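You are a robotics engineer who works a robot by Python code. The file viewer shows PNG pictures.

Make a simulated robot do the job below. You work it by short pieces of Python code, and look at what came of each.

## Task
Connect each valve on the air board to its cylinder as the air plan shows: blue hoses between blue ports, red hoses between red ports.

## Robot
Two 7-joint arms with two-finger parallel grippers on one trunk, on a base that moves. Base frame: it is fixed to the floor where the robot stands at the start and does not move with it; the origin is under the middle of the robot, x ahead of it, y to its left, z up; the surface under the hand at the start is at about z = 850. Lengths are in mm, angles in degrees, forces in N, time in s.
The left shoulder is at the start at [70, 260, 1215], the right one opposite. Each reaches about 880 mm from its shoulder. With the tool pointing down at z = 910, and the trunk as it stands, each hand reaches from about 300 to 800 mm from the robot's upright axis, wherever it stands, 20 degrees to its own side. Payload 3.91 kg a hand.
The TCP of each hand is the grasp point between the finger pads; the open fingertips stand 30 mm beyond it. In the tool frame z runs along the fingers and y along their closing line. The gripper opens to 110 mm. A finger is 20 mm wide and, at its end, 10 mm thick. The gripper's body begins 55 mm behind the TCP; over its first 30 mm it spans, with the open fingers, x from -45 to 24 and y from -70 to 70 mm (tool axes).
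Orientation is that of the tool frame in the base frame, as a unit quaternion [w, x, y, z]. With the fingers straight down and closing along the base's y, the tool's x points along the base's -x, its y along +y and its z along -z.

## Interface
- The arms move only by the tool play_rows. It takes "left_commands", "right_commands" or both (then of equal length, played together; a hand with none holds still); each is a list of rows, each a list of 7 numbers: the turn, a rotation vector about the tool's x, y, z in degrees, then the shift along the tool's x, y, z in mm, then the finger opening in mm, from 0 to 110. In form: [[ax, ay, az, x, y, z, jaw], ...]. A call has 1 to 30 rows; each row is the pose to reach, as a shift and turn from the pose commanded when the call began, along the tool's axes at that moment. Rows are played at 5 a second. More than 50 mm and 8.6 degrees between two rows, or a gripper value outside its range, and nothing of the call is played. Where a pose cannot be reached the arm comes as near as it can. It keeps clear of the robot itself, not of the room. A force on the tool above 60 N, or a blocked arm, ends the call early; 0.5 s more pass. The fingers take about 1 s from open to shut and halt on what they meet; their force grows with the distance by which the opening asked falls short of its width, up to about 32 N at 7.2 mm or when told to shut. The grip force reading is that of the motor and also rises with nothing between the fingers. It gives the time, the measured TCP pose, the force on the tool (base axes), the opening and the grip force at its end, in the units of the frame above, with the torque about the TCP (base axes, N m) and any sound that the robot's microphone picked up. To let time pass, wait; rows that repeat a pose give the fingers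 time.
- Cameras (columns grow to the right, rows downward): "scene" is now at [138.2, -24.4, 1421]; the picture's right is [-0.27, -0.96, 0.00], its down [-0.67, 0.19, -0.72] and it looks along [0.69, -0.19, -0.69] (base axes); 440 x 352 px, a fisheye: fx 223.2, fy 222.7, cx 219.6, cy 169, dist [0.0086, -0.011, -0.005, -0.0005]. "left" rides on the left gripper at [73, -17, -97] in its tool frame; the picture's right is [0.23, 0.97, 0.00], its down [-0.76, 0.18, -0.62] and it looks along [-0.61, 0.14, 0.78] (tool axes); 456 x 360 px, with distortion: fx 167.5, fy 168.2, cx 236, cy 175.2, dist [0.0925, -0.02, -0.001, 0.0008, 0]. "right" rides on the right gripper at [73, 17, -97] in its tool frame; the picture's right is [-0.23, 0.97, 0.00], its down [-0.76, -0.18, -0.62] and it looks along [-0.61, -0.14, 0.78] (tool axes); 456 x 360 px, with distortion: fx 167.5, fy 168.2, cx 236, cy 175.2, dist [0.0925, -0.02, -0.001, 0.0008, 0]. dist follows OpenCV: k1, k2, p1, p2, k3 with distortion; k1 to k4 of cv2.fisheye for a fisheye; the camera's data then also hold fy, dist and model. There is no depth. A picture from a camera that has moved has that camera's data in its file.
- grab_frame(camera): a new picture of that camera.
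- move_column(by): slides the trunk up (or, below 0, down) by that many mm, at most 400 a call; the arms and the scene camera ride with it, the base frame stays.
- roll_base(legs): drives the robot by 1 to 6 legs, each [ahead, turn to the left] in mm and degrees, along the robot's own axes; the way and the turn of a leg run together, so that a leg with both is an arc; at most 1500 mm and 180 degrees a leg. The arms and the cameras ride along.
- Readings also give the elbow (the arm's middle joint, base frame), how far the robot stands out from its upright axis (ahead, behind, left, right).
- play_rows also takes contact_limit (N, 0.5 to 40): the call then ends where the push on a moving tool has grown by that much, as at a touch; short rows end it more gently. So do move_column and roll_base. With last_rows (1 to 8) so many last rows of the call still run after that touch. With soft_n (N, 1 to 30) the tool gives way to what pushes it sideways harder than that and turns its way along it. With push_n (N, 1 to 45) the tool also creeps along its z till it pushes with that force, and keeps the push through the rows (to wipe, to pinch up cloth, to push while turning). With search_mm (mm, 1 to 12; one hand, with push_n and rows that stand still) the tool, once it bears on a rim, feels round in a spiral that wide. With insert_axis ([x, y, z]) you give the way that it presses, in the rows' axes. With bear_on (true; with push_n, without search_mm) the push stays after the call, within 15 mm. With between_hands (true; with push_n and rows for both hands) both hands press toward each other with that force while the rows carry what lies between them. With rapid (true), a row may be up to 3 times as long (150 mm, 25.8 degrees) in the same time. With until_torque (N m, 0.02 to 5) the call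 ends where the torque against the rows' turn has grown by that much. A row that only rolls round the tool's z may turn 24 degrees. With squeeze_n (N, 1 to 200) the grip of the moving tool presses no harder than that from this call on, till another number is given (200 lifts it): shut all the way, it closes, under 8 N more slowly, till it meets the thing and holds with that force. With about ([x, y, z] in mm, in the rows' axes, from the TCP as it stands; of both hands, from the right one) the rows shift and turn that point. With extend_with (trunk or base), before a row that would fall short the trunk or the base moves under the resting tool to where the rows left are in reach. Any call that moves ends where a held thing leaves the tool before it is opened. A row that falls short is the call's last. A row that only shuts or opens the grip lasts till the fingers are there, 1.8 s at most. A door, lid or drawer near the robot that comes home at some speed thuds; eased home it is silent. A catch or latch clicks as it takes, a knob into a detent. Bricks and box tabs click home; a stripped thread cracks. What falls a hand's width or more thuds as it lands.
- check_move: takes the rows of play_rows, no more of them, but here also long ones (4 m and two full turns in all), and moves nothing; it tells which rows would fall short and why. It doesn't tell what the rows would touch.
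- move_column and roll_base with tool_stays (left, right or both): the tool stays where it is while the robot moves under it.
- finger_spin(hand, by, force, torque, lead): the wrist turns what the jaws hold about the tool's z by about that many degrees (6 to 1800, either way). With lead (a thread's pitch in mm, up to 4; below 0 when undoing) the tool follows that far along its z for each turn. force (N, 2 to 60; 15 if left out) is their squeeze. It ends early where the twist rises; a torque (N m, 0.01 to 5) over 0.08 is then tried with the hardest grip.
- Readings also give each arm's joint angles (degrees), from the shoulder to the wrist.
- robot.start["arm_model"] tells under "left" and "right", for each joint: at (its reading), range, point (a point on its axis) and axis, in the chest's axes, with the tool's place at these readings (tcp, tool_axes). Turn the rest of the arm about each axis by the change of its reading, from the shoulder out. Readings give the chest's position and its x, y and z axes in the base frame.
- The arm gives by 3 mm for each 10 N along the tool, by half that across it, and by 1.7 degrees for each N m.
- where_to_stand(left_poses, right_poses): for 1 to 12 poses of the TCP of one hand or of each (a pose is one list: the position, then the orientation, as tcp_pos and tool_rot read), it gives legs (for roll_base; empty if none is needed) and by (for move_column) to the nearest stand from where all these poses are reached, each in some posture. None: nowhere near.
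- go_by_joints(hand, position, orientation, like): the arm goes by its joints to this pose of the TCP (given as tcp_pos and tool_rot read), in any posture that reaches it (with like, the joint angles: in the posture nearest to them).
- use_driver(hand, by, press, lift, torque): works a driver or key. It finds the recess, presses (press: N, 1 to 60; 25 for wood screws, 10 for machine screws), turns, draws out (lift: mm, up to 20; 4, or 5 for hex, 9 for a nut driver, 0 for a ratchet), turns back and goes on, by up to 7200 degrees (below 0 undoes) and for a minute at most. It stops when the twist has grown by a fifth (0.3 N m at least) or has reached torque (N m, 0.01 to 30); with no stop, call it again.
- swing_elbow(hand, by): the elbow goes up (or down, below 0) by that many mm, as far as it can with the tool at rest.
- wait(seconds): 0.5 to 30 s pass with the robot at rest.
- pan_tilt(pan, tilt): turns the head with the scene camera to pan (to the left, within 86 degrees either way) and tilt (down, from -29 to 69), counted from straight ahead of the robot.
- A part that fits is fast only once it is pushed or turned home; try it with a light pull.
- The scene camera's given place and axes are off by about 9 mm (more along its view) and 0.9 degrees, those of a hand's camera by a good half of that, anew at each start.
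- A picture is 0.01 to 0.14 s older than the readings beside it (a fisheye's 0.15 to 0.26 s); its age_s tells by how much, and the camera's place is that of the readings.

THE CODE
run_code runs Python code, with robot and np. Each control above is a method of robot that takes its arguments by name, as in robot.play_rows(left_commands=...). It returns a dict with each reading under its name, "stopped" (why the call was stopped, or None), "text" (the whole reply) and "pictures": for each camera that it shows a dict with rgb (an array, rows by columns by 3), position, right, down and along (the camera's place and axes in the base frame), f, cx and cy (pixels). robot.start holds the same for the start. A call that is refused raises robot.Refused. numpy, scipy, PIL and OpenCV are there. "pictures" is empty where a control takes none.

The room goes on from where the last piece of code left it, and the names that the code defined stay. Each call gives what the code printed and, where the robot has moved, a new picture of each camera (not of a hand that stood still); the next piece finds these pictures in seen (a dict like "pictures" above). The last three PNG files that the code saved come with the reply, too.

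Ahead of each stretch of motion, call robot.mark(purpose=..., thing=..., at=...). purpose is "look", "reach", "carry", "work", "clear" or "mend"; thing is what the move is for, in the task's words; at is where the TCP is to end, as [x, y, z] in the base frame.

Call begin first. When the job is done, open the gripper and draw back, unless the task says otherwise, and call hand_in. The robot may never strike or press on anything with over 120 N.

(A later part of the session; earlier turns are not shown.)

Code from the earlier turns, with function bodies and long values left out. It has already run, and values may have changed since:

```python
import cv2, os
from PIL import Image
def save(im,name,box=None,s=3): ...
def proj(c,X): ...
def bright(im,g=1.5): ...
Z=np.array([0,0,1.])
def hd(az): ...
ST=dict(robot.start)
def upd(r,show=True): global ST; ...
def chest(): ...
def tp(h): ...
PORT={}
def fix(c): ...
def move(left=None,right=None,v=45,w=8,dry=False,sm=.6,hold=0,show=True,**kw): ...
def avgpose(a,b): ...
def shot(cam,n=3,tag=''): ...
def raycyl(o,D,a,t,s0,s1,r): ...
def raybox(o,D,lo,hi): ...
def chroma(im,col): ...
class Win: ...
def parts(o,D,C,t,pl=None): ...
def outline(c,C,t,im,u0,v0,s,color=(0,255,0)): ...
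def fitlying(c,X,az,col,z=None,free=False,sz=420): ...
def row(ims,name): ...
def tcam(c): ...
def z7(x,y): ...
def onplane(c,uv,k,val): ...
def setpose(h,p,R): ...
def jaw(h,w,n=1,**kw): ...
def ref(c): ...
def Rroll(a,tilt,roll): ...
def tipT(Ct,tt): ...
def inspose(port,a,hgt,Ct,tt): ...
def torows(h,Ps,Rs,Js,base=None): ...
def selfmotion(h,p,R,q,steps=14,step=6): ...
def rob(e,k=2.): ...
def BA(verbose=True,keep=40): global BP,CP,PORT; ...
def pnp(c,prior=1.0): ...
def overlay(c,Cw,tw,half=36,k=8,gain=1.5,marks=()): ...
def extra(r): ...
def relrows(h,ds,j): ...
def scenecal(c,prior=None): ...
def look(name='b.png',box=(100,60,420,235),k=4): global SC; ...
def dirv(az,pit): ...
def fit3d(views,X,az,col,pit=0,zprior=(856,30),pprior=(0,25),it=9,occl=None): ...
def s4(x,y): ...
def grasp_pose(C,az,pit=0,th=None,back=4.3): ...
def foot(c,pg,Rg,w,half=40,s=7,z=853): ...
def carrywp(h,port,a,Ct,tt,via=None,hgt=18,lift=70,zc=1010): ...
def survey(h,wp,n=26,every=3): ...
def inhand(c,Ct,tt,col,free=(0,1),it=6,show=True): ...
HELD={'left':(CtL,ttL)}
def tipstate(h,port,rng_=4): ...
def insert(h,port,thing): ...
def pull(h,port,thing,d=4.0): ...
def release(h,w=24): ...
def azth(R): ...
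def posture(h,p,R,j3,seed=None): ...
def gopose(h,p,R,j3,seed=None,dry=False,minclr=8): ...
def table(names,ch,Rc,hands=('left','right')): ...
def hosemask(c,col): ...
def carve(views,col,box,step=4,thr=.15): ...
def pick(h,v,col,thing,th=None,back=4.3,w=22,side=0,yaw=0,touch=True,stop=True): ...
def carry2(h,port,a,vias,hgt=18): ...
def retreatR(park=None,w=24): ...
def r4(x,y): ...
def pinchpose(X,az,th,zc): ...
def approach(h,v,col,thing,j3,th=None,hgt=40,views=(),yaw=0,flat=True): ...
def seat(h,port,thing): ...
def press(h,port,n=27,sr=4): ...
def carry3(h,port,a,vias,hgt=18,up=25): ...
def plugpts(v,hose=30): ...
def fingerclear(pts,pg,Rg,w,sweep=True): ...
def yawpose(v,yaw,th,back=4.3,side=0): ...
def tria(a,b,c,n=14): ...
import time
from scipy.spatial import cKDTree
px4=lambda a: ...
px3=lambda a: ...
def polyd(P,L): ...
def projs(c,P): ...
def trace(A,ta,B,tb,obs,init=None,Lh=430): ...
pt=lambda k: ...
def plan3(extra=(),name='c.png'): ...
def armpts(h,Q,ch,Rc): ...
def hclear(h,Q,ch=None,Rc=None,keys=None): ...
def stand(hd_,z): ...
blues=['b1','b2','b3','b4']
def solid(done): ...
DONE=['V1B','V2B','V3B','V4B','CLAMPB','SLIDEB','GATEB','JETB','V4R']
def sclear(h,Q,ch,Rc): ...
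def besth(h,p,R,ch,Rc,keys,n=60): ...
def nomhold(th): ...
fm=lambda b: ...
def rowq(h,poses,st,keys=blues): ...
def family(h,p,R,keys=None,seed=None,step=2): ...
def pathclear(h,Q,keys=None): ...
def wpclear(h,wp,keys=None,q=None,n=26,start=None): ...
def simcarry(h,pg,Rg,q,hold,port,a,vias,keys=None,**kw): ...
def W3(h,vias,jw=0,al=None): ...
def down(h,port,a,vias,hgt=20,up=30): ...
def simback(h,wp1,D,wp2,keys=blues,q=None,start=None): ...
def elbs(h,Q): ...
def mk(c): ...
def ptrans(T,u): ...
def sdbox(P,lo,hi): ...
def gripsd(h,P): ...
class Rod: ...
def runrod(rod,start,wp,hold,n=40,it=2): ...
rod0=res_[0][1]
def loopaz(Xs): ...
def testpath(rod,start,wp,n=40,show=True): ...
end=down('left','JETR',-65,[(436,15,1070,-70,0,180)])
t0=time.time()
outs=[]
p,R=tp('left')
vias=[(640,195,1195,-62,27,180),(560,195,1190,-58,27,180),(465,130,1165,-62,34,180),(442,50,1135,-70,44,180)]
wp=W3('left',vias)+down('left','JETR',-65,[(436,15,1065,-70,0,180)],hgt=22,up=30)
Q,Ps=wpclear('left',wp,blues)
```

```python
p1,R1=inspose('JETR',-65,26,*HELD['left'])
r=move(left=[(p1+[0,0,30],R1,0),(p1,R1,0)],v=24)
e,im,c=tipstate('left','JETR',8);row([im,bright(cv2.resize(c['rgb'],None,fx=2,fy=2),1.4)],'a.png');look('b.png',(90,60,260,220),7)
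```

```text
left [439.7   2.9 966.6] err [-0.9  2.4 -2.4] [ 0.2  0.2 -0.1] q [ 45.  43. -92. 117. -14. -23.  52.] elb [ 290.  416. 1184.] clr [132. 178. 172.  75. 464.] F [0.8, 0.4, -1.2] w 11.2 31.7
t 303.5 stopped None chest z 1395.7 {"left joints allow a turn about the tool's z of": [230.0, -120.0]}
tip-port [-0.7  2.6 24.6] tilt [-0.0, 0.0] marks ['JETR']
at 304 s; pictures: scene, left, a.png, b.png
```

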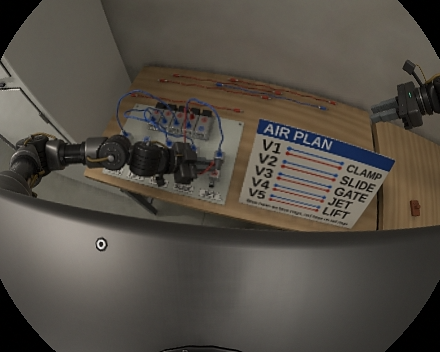

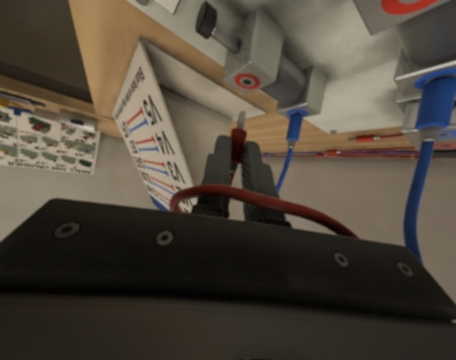

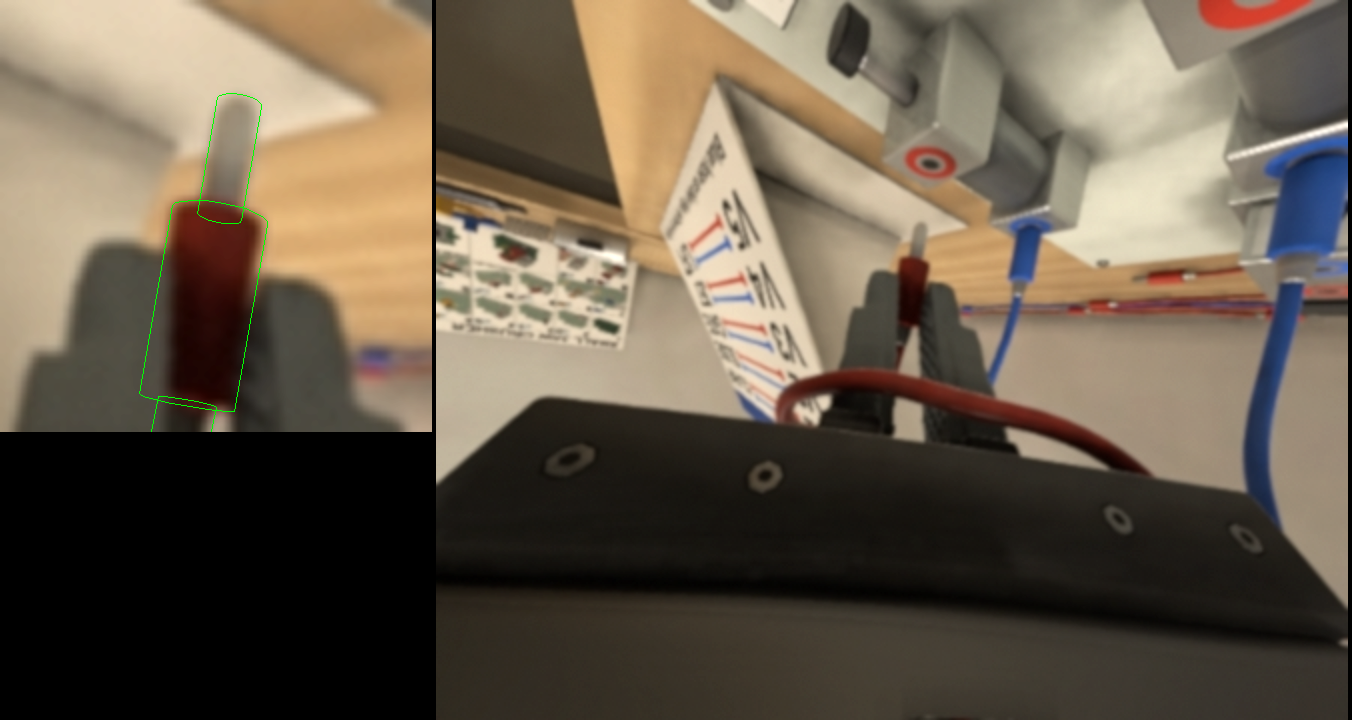

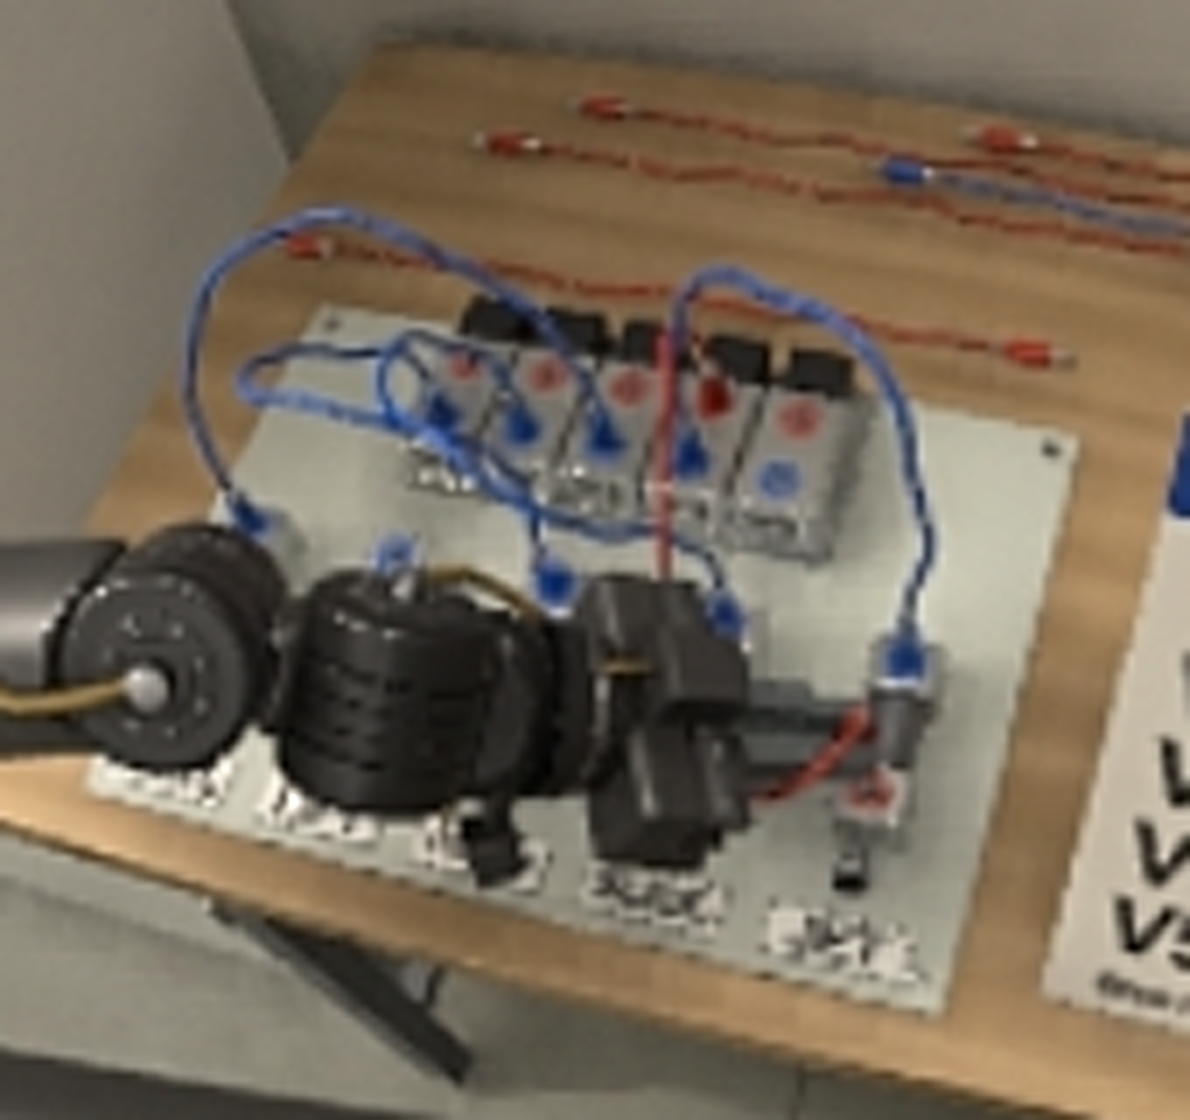

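```python
d=ref(c);f=fix(d);im=bright(cv2.resize(c['rgb'],None,fx=5,fy=5,interpolation=cv2.INTER_CUBIC),1.4)
for k in ('JETB','SLIDEB'): outline(f,PORT[k]+[0,0,12.5],-Z,im,0,0,5)
for k in ('JETR','JETB','SLIDEB','SLIDER'):
    P=PORT[k]+9*np.array([hd(a) for a in range(0,361,15)]);cv2.polylines(im,[((proj(f,P)+.5)*5).astype(np.int32)],False,(255,255,0),1)
Image.fromarray(im[0:900,1000:]).save('a.png')
```

```text
at 304 s; pictures: a.png
```

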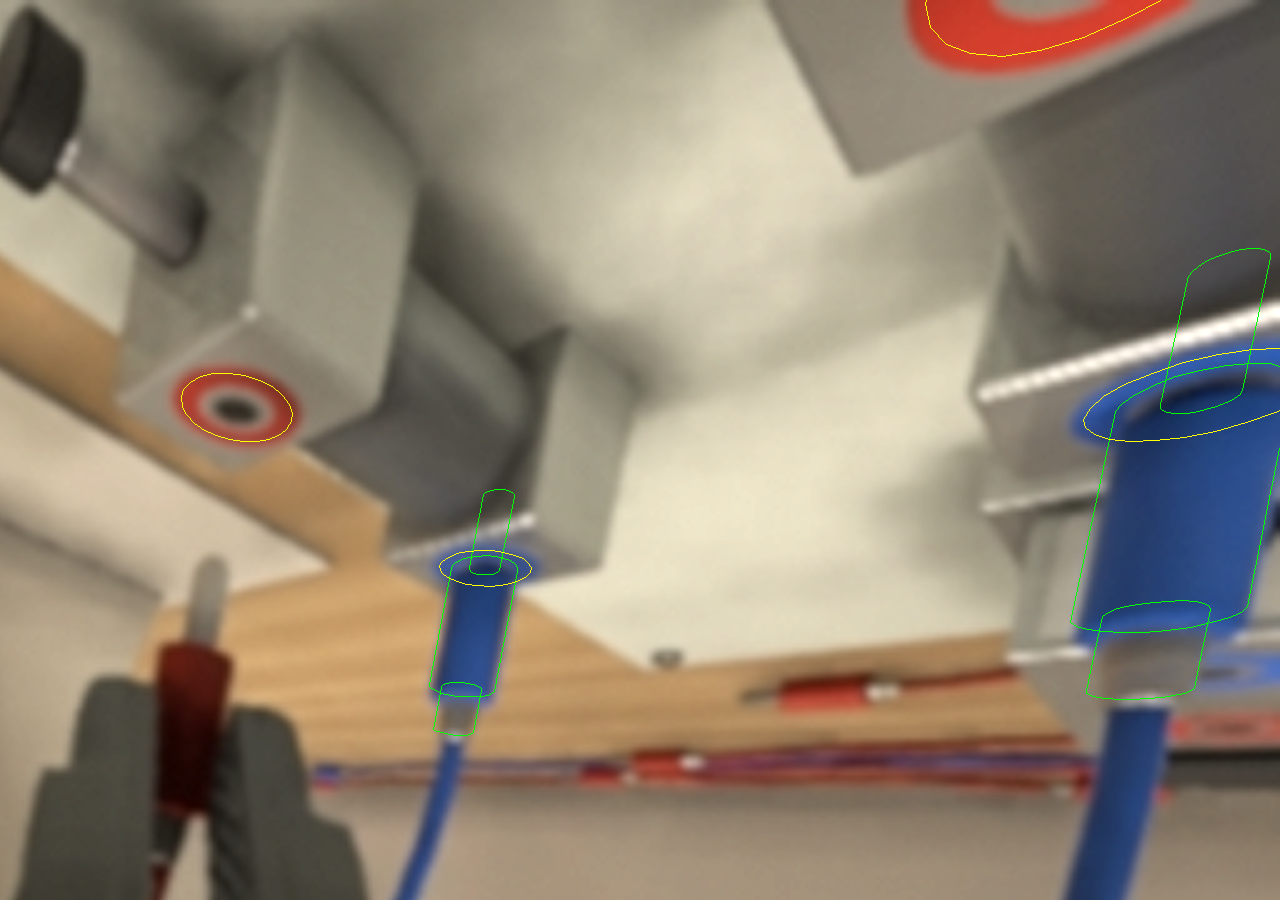

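```python
ok=seat('left','JETR','red hose of V4')
```

```text
tip-port [-0.7  2.7 24.7] tilt [-0.0, 0.0] marks ['JETR']
tip-port [-0.4 -1.1  2.4] tilt [-0.0, 0.0] marks ['SLIDER', 'JETR']
{'left_mean force': [-1.32, 1.52, 8.42], 'right_mean force': [0.08, 0.03, -0.05], 'the left tool went since the first touch': [-0.3, 1.6, -8.0], 'heard': 'snap'} | stopped in row 3 (left hand): it sank and bears again, or is held from two sides; the commanded pose is now the measured one 311.2 [-0.9, -0.4, 2.7] 11.2
tip-port [  1.   -1.6 -14.9] tilt [0.03, -0.07] marks ['SLIDER']
pull [-2.45, -2.4, -5.7] [-2.3, -1.8, -6.2] None None
tip-port [  1.4  -1.6 -15. ] tilt [0.02, -0.07] marks ['SLIDER']
holds
at 312 s; pictures: scene, left, a.png
```

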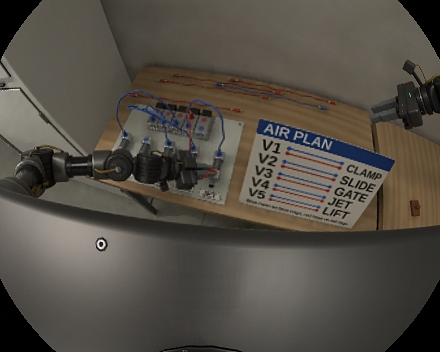

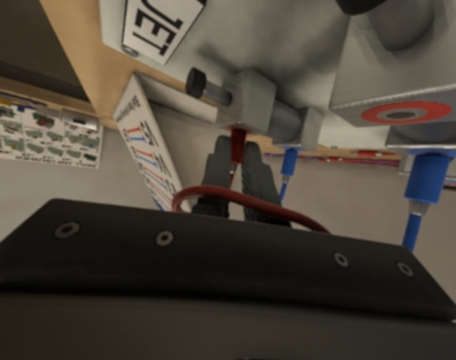

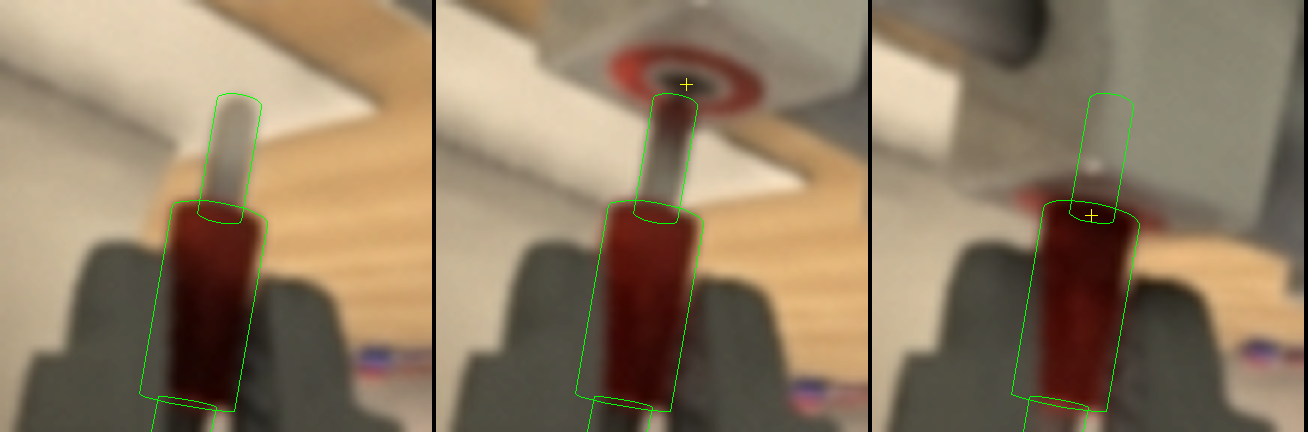

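```python
DONE+=['JETR'];SOL=cKDTree(solid(DONE))
p,R=tp('left');wp=[(p-R[:,2]*30,R,20),(p-R[:,2]*105+[-12,0,0],R,20)]
robot.mark(purpose='clear',thing='red hose in JET',at=list(wp[-1][0]))
release('left',20)
wpclear('left',wp,blues,n=8)
r=move(left=wp,v=15,contact_limit=4)
look('b.png',(90,60,260,220),7)
```

```text
open 19.5 [0.1, -0.1, 0.4]
ok  clr [135. 195. 155. 466.] so 45 jm [105.  65.  56.  20.  76. 101. 128.] {'b1': (78, 1), 'b2': (39, 0), 'b3': (137, 1), 'b4': (64, 0)} of 8 q [ 40.  58. -91. 124.  -8. -13.  44.]
left [428.2  27.9 945.1] err [ 35.  -53.5 -40. ] [0.3 0.1 0.6] q [ 39.  47. -90. 114.  -8. -15.  44.] elb [ 250.  432. 1176.] clr [160. 198. 181.  42. 481.] F [2.4, -2.1, -0.2] w 19.4 0.0
t 315.4 stopped stopped in row 4 (left hand): the force on the tool changed by as much as was asked; the commanded pose now lies on the row's line, as far along as the tool got chest z 1395.7 {"left joints allow a turn about the tool's z of": [220.0, -130.0], 'stopped in row 4 (left hand)': "the force on the tool changed by as much as was asked; the commanded pose now lies on the row's line, as far along as the tool got"}
at 315 s; pictures: scene, left, b.png
```

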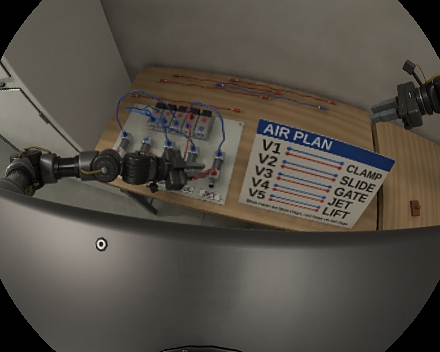

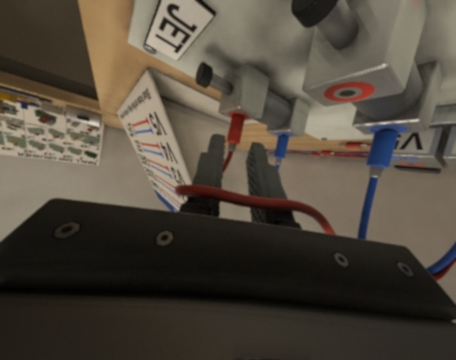

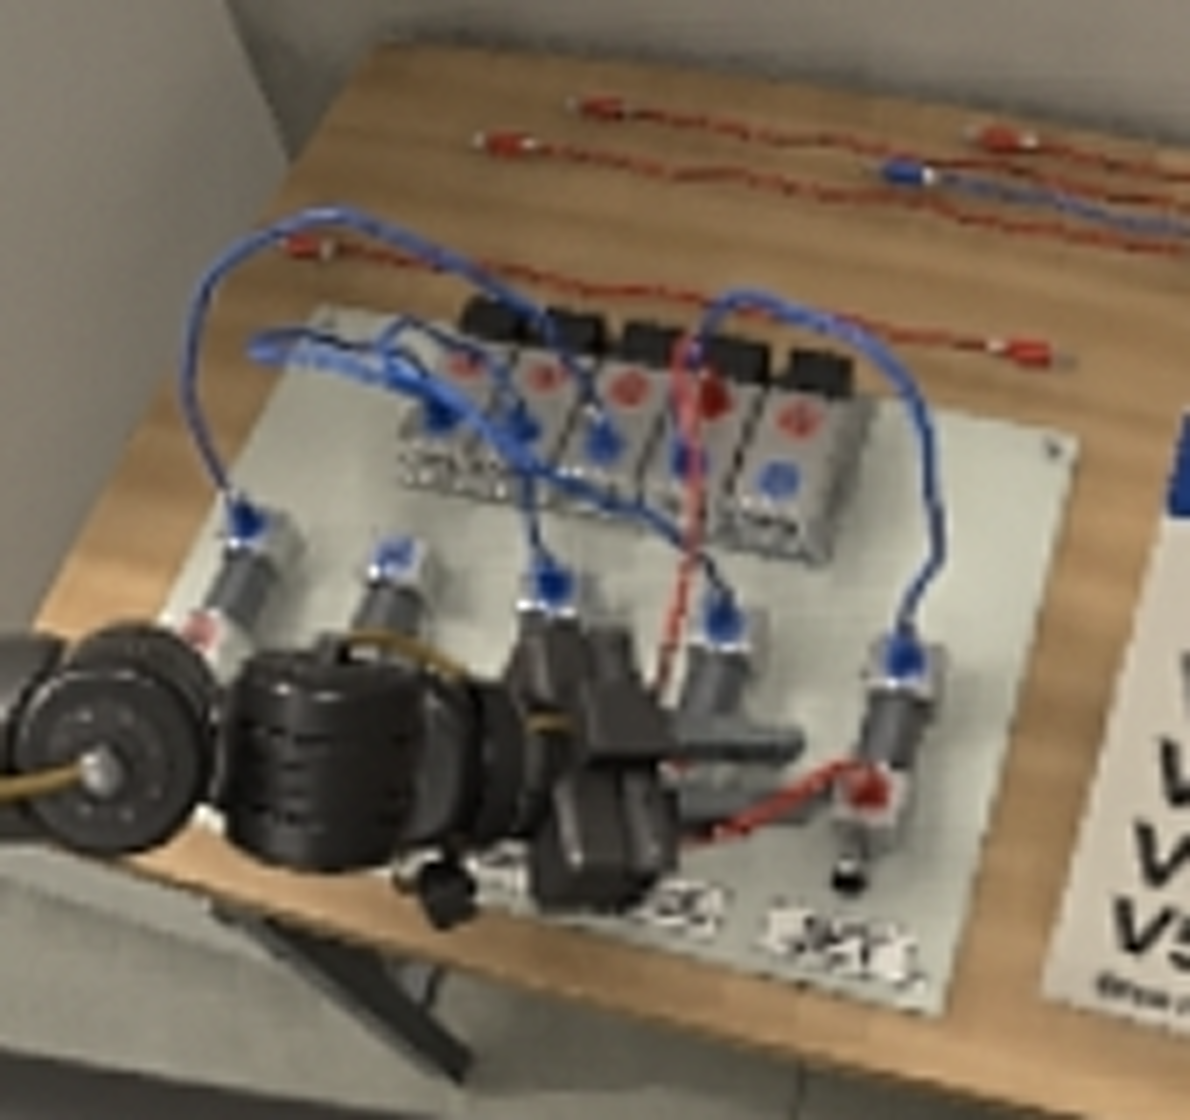

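```python
Lp=shot('left',5);save(bright(Lp['rgb'],2.2),'a.png',(150,90,400,260),6);save(bright(SC['rgb'],2.0),'c.png',(160,140,230,200),16)
p,R=tp('left');print(p,azth(R),R.T@(pt('JETR')-p),R.T@(pt('V4R')-p))
```

```text
[428.2  27.9 945.1] (np.float64(-65.06554600143114), np.float64(55.64131158194868)) [-15.4   0.1  54.7] [ -7.8 235.4  27.8]
at 315 s; pictures: a.png, c.png
```

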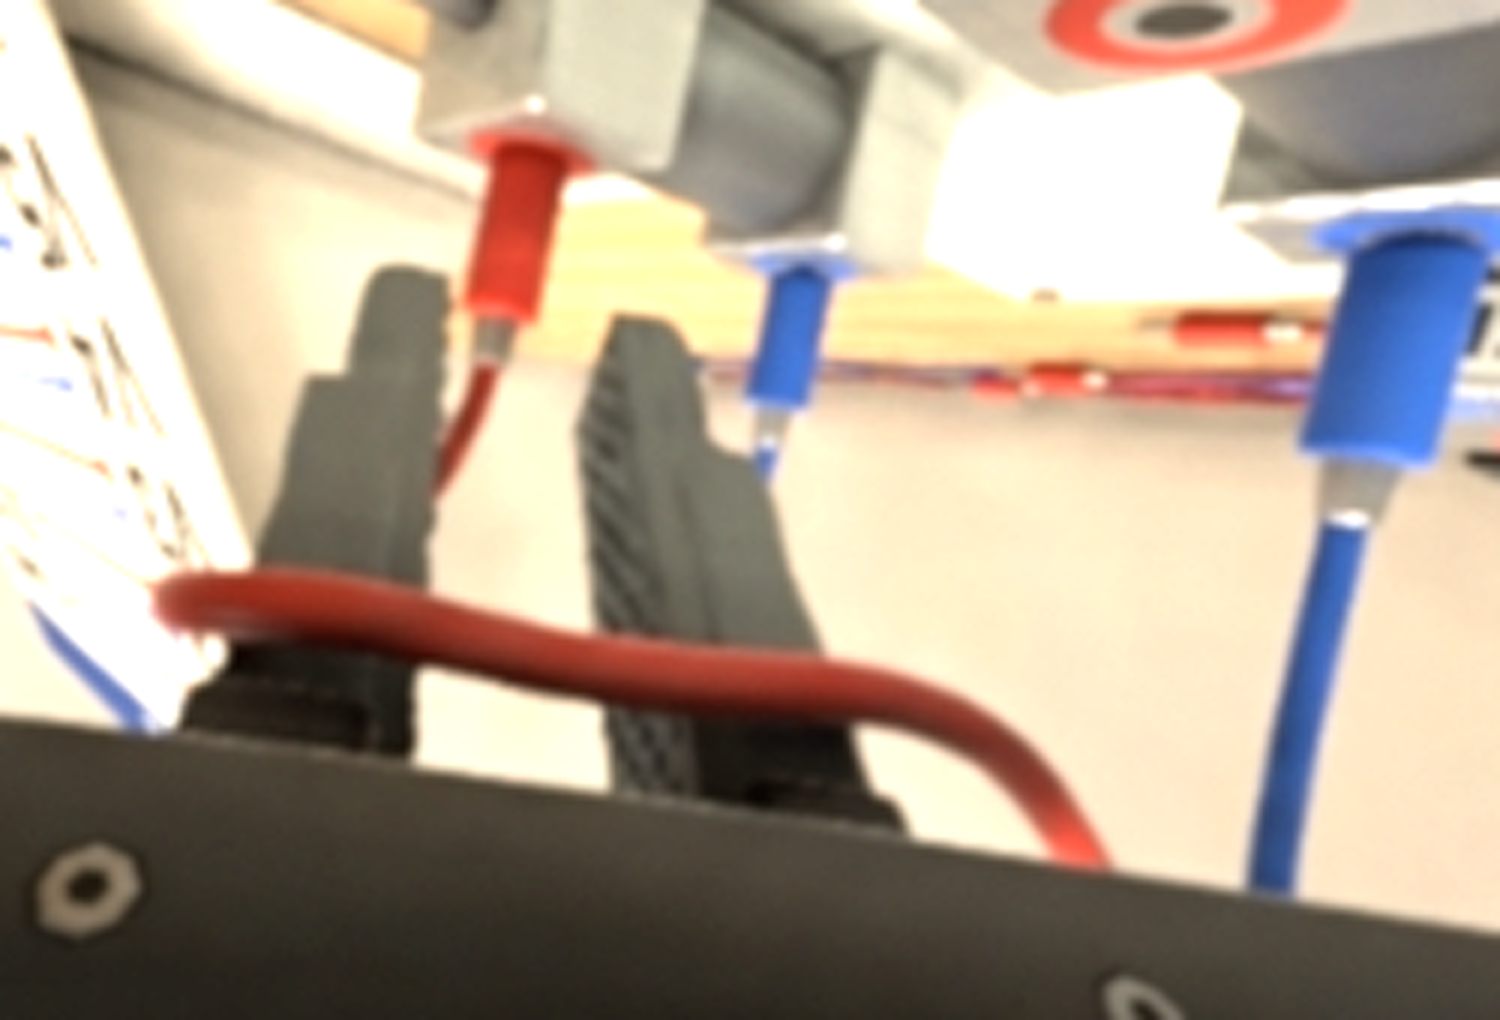

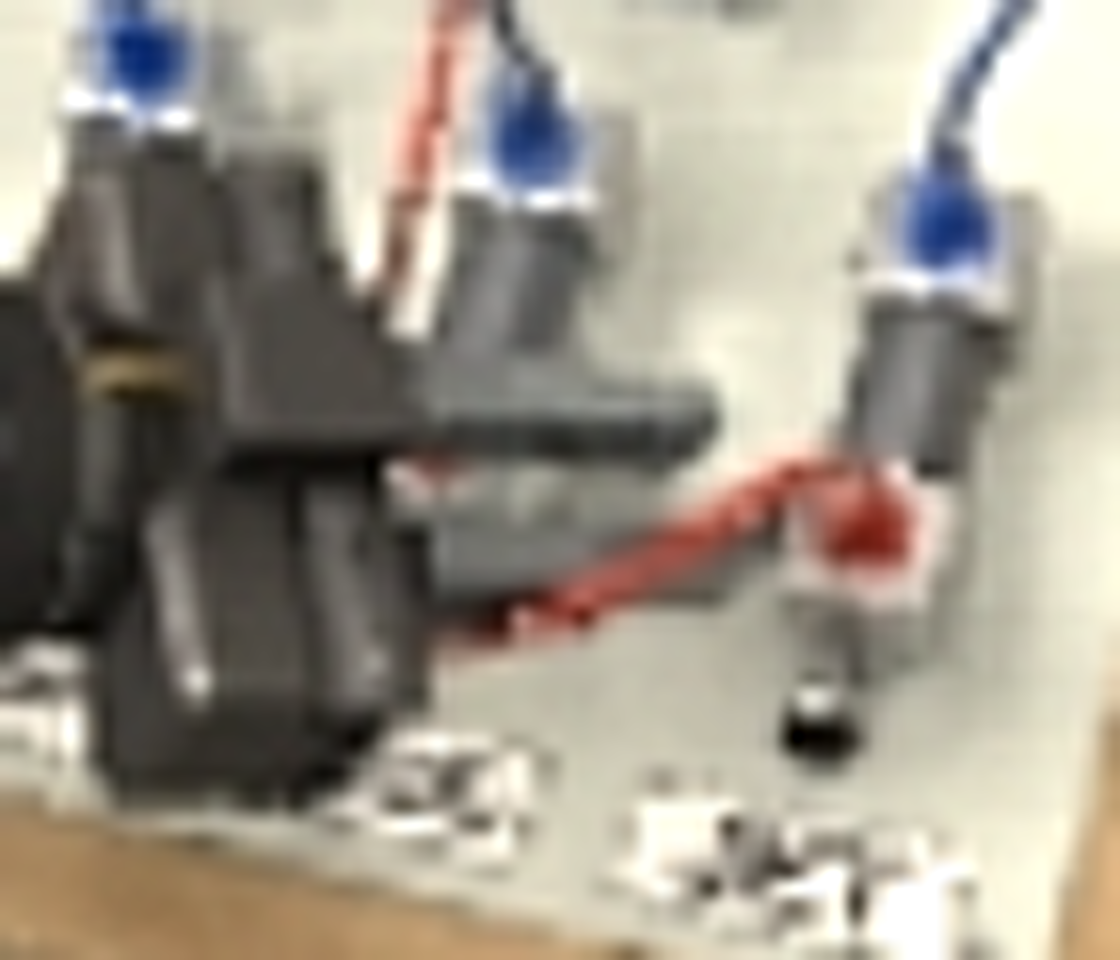

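```python
p,R=tp('left');a,al=azth(R);lf=hd(a+90)
wp=[(p+lf*22+[0,0,10],R,3),(p+lf*30+[0,0,45],Rroll(-58,47,-180),3),(p+lf*25+[0,0,120],Rroll(-55,38,-180),3)]
wpclear('left',wp,blues,n=10)
robot.mark(purpose='mend',thing='red hose looped under the fingers',at=list(wp[-1][0]))
r=move(left=wp,v=14,contact_limit=6)
look('b.png',(90,60,260,220),7)
```

```text
ok  clr [156. 131. 170. 458.] so 63 jm [102.  64.  56.  11.  35.  78.  72.] {'b1': (58, 5), 'b2': (36, 5), 'b3': (116, 3), 'b4': (67, 4)} of 10 q [ 68.  41. -91. 133. -49. -37. 100.]
left [ 448.9   38.1 1066. ] err [-2.  -0.3  0.9] [-0.2  0.1 -0.3] q [ 69.  41. -92. 134. -48. -37. 100.] elb [ 359.  418. 1284.] clr [160. 131. 168. 205. 461.] F [-0.2, -0.9, -0.4] w 2.8 0.0
t 321.2 stopped None chest z 1394.4 {"left joints allow a turn about the tool's z of": [270.0, -70.0]}
at 321 s; pictures: scene, left, b.png
```

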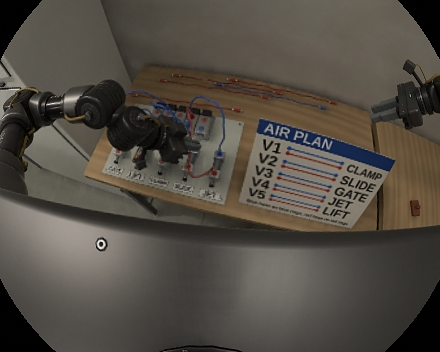

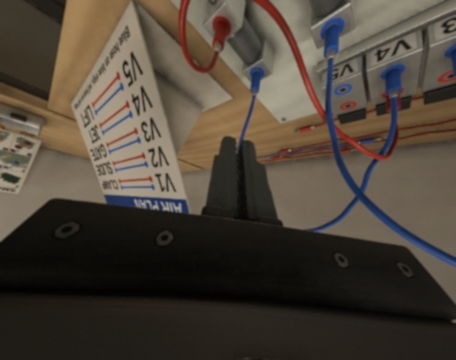

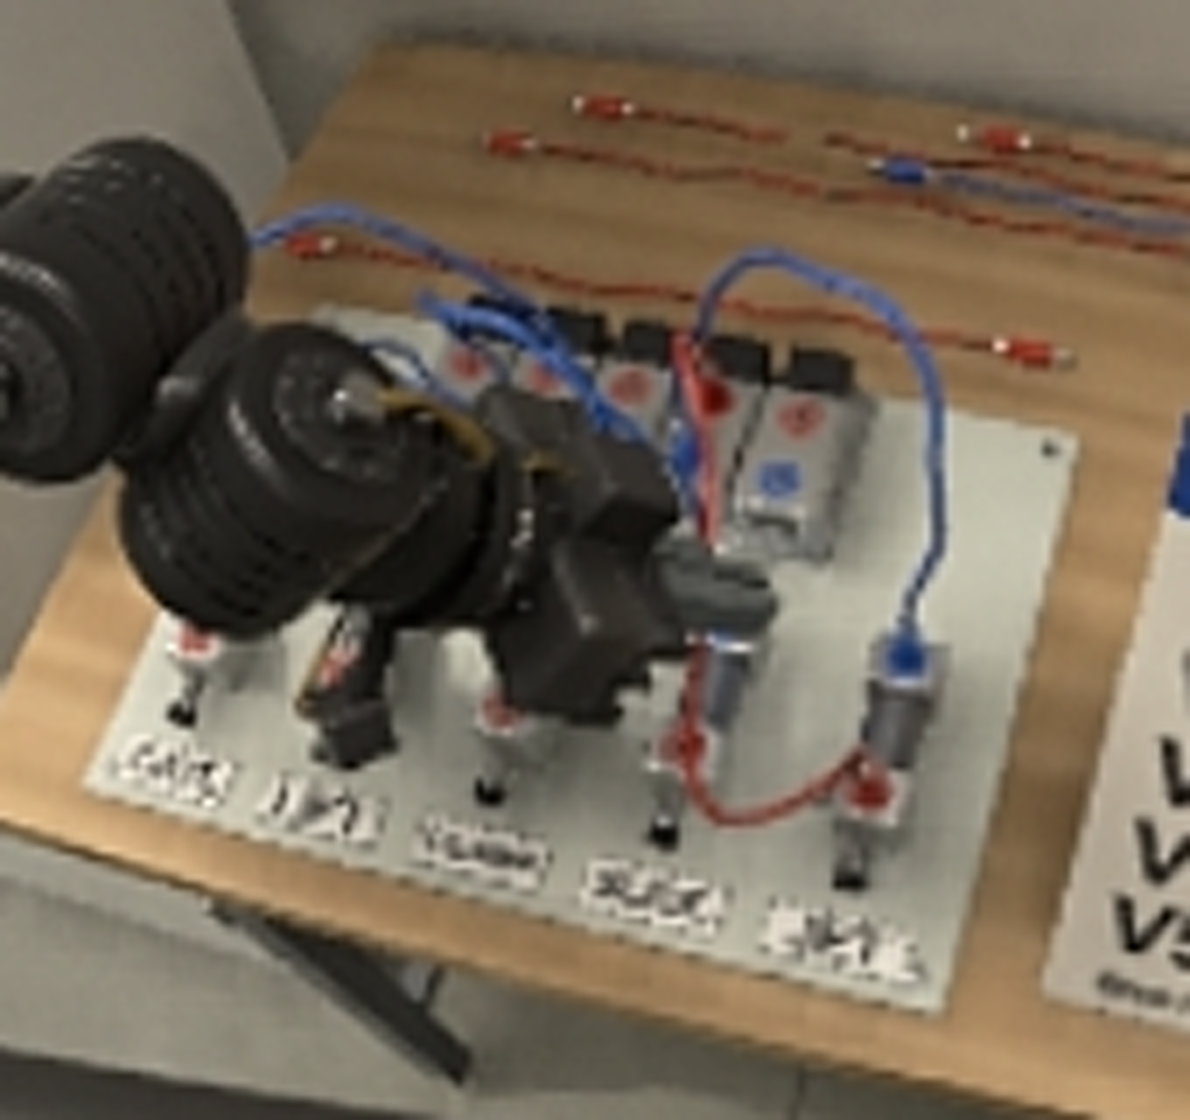

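```python
ch,Rc=chest();print(ch,np.degrees(np.arctan2(Rc[1,0],Rc[0,0])))
FW=(np.array([243,-85,ch[2]]),Rc)
v2=np.array([878,310,856,88,0.])
for th in (53,48):
  for yaw in (-15,-22):
    b=besth('left',*yawpose(v2,yaw,th),*FW,blues,n=100);print(th,yaw,fm(b),b[2].round(),b[3].round())
p,R=tp('left')
for vias in ([(450,60,1150,-55,30,170),(520,140,1195,-35,28,120),(610,230,1200,10,30,40),(630,255,1190,35,35,0)],
             [(470,40,1160,-60,28,170),(560,110,1195,-35,25,120),(620,200,1195,10,25,40),(650,260,1180,40,30,0)]):
    wp=W3('left',vias,24);Q,Ps=wpclear('left',wp,blues);print(Q[::5].round());elbs('left',Q)
```

```text
[  56.8 -102.2 1394.4] 5.497369763753018
53 -15   17  25  21 | [ 56.   1. -84.  19. -36. -66. -27.] [239. 287. 134.  70.  35.]
53 -22   23  26  21 | [ 58.   5. -96.  28. -48. -60. -12.] [263. 283. 147.  70.  47.]
48 -15   17  26  29 | [ 57.   4. -80.  23. -41. -64. -25.] [259. 274. 145.  85.  33.]
48 -22   22  39  29 | [  61.    5. -100.   29.  -54.  -51.   -7.] [269. 270. 153.  85.  45.]
ok  clr [167. 115. 171. 317.] so 195 jm [64. 55. 37.  5.  1. 80. 59.] {'b1': (78, 13), 'b2': (61, 0), 'b3': (73, 23), 'b4': (75, 0)} of 26 q [ 106.   32. -110.  106.  -83.  -25.   14.]
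[[  72.   41.  -92.  135.  -52.  -35.  104.]
 [  92.   41.  -91.  137.  -67.  -17.  104.]
 [  97.   45.  -91.  130.  -71.  -13.   73.]
 [ 100.   43.  -94.  121.  -77.  -15.   48.]
 [ 102.   40.  -99.  112.  -80.  -21.   24.]
 [ 106.   32. -110.  106.  -83.  -25.   14.]]
   elbows [(368, 430, 1441, 116), (374, 422, 1448, 119), (379, 416, 1452, 122), (396, 395, 1458, 133), (410, 370, 1475, 151)]
ok  clr [163. 129. 174. 287.] so 192 jm [66. 53. 38.  9.  2. 81. 62.] {'b1': (78, 0), 'b2': (59, 9), 'b3': (72, 23), 'b4': (69, 1)} of 26 q [ 104.   30. -109.   96.  -82.  -19.   10.]
[[  72.   40.  -92.  134.  -52.  -34.  103.]
 [  93.   35.  -91.  131.  -67.  -13.  102.]
 [  98.   37.  -92.  121.  -71.   -9.   73.]
 [ 101.   36.  -96.  113.  -75.  -10.   49.]
 [ 103.   35. -102.  107.  -78.  -14.   26.]
 [ 104.   30. -109.   96.  -82.  -19.   10.]]
   elbows [(399, 393, 1449, 133), (401, 388, 1458, 137), (402, 385, 1463, 140), (409, 374, 1467, 148), (418, 360, 1466, 158)]
at 321 s; pictures: none, as the robot has not moved
```

```python
for vias in ([(470,40,1160,-60,33,170),(560,110,1195,-40,36,120),(620,200,1190,0,42,50),(650,260,1170,35,48,0)],
             [(470,40,1160,-60,33,170),(560,110,1190,-45,36,130),(620,200,1180,-20,42,70),(650,260,1160,10,48,10)]):
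    wp=W3('left',vias,24);Q,Ps=wpclear('left',wp,blues);print(Q[::5].round())
q1=Q[-1]
pg,Rg=yawpose(v2,-20,53)
sv=ST['chest position'];ST['chest position']=list(FW[0])
b=besth('left',pg+[0,0,40],Rg,*FW,blues,n=100);Qf=family('left',pg,Rg,blues,seed=b[2],step=4)
for j3 in (-85,-100):
    qa=posture('left',pg+[0,0,40],Rg,j3,seed=b[2]);pathclear('left',np.linspace(q1,qa,20),blues)
ST['chest position']=sv
```

```text
ok  clr [164. 114. 174. 307.] so 195 jm [67. 51. 31.  9.  1. 75. 66.] {'b1': (78, 20), 'b2': (59, 8), 'b3': (65, 22), 'b4': (68, 1)} of 26 q [ 103.   28. -116.  106.  -83.  -40.   21.]
[[  72.   41.  -92.  134.  -51.  -34.  103.]
 [  90.   40.  -89.  132.  -63.  -17.   92.]
 [  93.   44.  -89.  124.  -63.  -18.   58.]
 [  96.   43.  -94.  121.  -69.  -28.   38.]
 [  98.   39. -100.  115.  -77.  -38.   24.]
 [ 103.   28. -116.  106.  -83.  -40.   21.]]
ok  clr [164. 112. 174. 328.] so 195 jm [78. 62. 46.  9. 22. 69. 66.] {'b1': (66, 19), 'b2': (55, 7), 'b3': (56, 21), 'b4': (68, 1)} of 26 q [  92.   47. -101.  112.  -59.  -46.  -21.]
[[  72.   41.  -92.  134.  -51.  -34.  103.]
 [  90.   41.  -88.  130.  -61.  -16.   89.]
 [  91.   47.  -88.  121.  -60.  -16.   52.]
 [  90.   50.  -91.  117.  -56.  -24.   19.]
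 [  91.   49.  -95.  114.  -58.  -34.   -3.]
 [  92.   47. -101.  112.  -59.  -46.  -21.]]
[ 43.   7. -66.  37.  28. -75. -94.] elb [ 551.  222. 1124.] clr [257. 284. 119.  43.] m 30 so 21 {'b1': -37, 'b2': -21, 'b3': -50, 'b4': 46}
[ 44.   9. -69.  40.  17. -77. -83.] elb [ 554.  237. 1130.] clr [269. 269. 129.  43.] m 32 so 21 {'b1': -32, 'b2': -6, 'b3': -45, 'b4': 61}
[ 45.  10. -71.  42.   6. -79. -72.] elb [ 559.  247. 1137.] clr [278. 259. 137.  43.] m 33 so 21 {'b1': -23, 'b2': 5, 'b3': -41, 'b4': 73}
[ 47.  11. -73.  42.  -5. -79. -61.] elb [ 565.  251. 1145.] clr [282. 254. 143.  43.] m 34 so 21 {'b1': -12, 'b2': 16, 'b3': -34, 'b4': 83}
[ 49.  11. -75.  41. -16. -78. -50.] elb [ 573.  250. 1155.] clr [283. 254. 147.  43.] m 34 so 21 {'b1': 0, 'b2': 24, 'b3': -23, 'b4': 90}
[ 52.  10. -78.  38. -26. -75. -39.] elb [ 583.  244. 1165.] clr [281. 260. 149.  43.] m 33 so 21 {'b1': 13, 'b2': 30, 'b3': -10, 'b4': 95}
[ 54.   8. -82.  34. -36. -71. -29.] elb [ 594.  232. 1176.] clr [274. 272. 149.  43.] m 31 so 21 {'b1': 28, 'b2': 34, 'b3': 4, 'b4': 96}
[ 57.   5. -89.  28. -43. -65. -20.] elb [ 603.  214. 1186.] clr [263. 284. 146.  43.] m 26 so 21 {'b1': 42, 'b2': 35, 'b3': 18, 'b4': 93}
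[ 58.   2. -97.  22. -48. -58. -12.] elb [ 609.  192. 1192.] clr [247. 284. 140.  43.] m 20 so 21 {'b1': 53, 'b2': 34, 'b3': 31, 'b4': 86}
[  59.   -2. -105.   15.  -51.  -49.   -7.] elb [ 609.  166. 1193.] clr [223. 284. 130.  43.] m 13 so 21 {'b1': 58, 'b2': 30, 'b3': 42, 'b4': 71}
[  58.   -7. -112.    5.  -50.  -41.   -7.] elb [ 602.  136. 1187.] clr [192. 284. 115.  43.] m 3 so 21 {'b1': 58, 'b2': 21, 'b3': 51, 'b4': 48}
  clr [289.  45. 164.  17.] so 61 jm [ 78.  32.  46.  32.  25.  44. 151.] {'b1': (61, 19), 'b2': (66, 19), 'b3': (35, 19), 'b4': (126, 19)} of 20 q [ 59.   9. -85.  38. -57. -71. -10.]
  clr [273.  45. 159.  27.] so 61 jm [ 78.  27.  46.  30.  20.  58. 151.] {'b1': (82, 19), 'b2': (72, 19), 'b3': (57, 19), 'b4': (121, 19)} of 20 q [  64.    4. -101.   32.  -64.  -57.    3.]
at 321 s; pictures: none, as the robot has not moved
```

```python
robot.mark(purpose='reach',thing='red hose for V2, valve end',at=list(pg))
wp=W3('left',[(470,40,1160,-60,33,170),(555,110,1190,-45,36,130),(605,200,1180,-15,42,65),(625,255,1165,20,48,5)],24)
wpclear('left',wp,blues)
r=move(left=wp)
r=upd(robot.roll_base(legs=[[186,0]]),True)
look('b.png',(60,0,440,260),4);Lp=shot('left');Rp=shot('right');save(bright(Lp['rgb'],1.4),'c.png',None,3)
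```

```text
ok  clr [164. 112. 174. 348.] so 195 jm [75. 62. 43.  9.  5. 66. 66.] {'b1': (68, 19), 'b2': (54, 11), 'b3': (48, 23), 'b4': (68, 1)} of 26 q [  95.   40. -104.  116.  -79.  -49.    5.]
left [ 626.   255.9 1164.6] err [ 1.   0.9 -0.4] [-0.1 -0.2 -0.3] q [ 100.   39. -112.  116.  -73.  -48.    6.] elb [ 393.  406. 1437.] clr [292. 126. 262. 283. 349.] F [-0.8, -0.8, -0.2] w 23.5 0.1
t 325.4 stopped None chest z 1394.9 {"left joints allow a turn about the tool's z of": [180.0, -170.0]}
left [ 809.8  274.5 1162.8] q [ 100.   39. -112.  116.  -73.  -48.    6.] elb [ 571.  426. 1439.] F [0.5, -0.5, -0.9] w 23.5 0.0
right [ 720.8 -400.6 1233.1] q [  92.   76.  -78.  121.  -70.   19. -105.] elb [ 490. -682. 1408.] F [-0.1, 0.3, -0.2] w 25.0 0.1
t 327.4 stopped None chest [241.1, -83.9, 1394.2] [235.9, -80.6, 5.5]
at 327 s; pictures: scene, right, left, b.png, c.png
```

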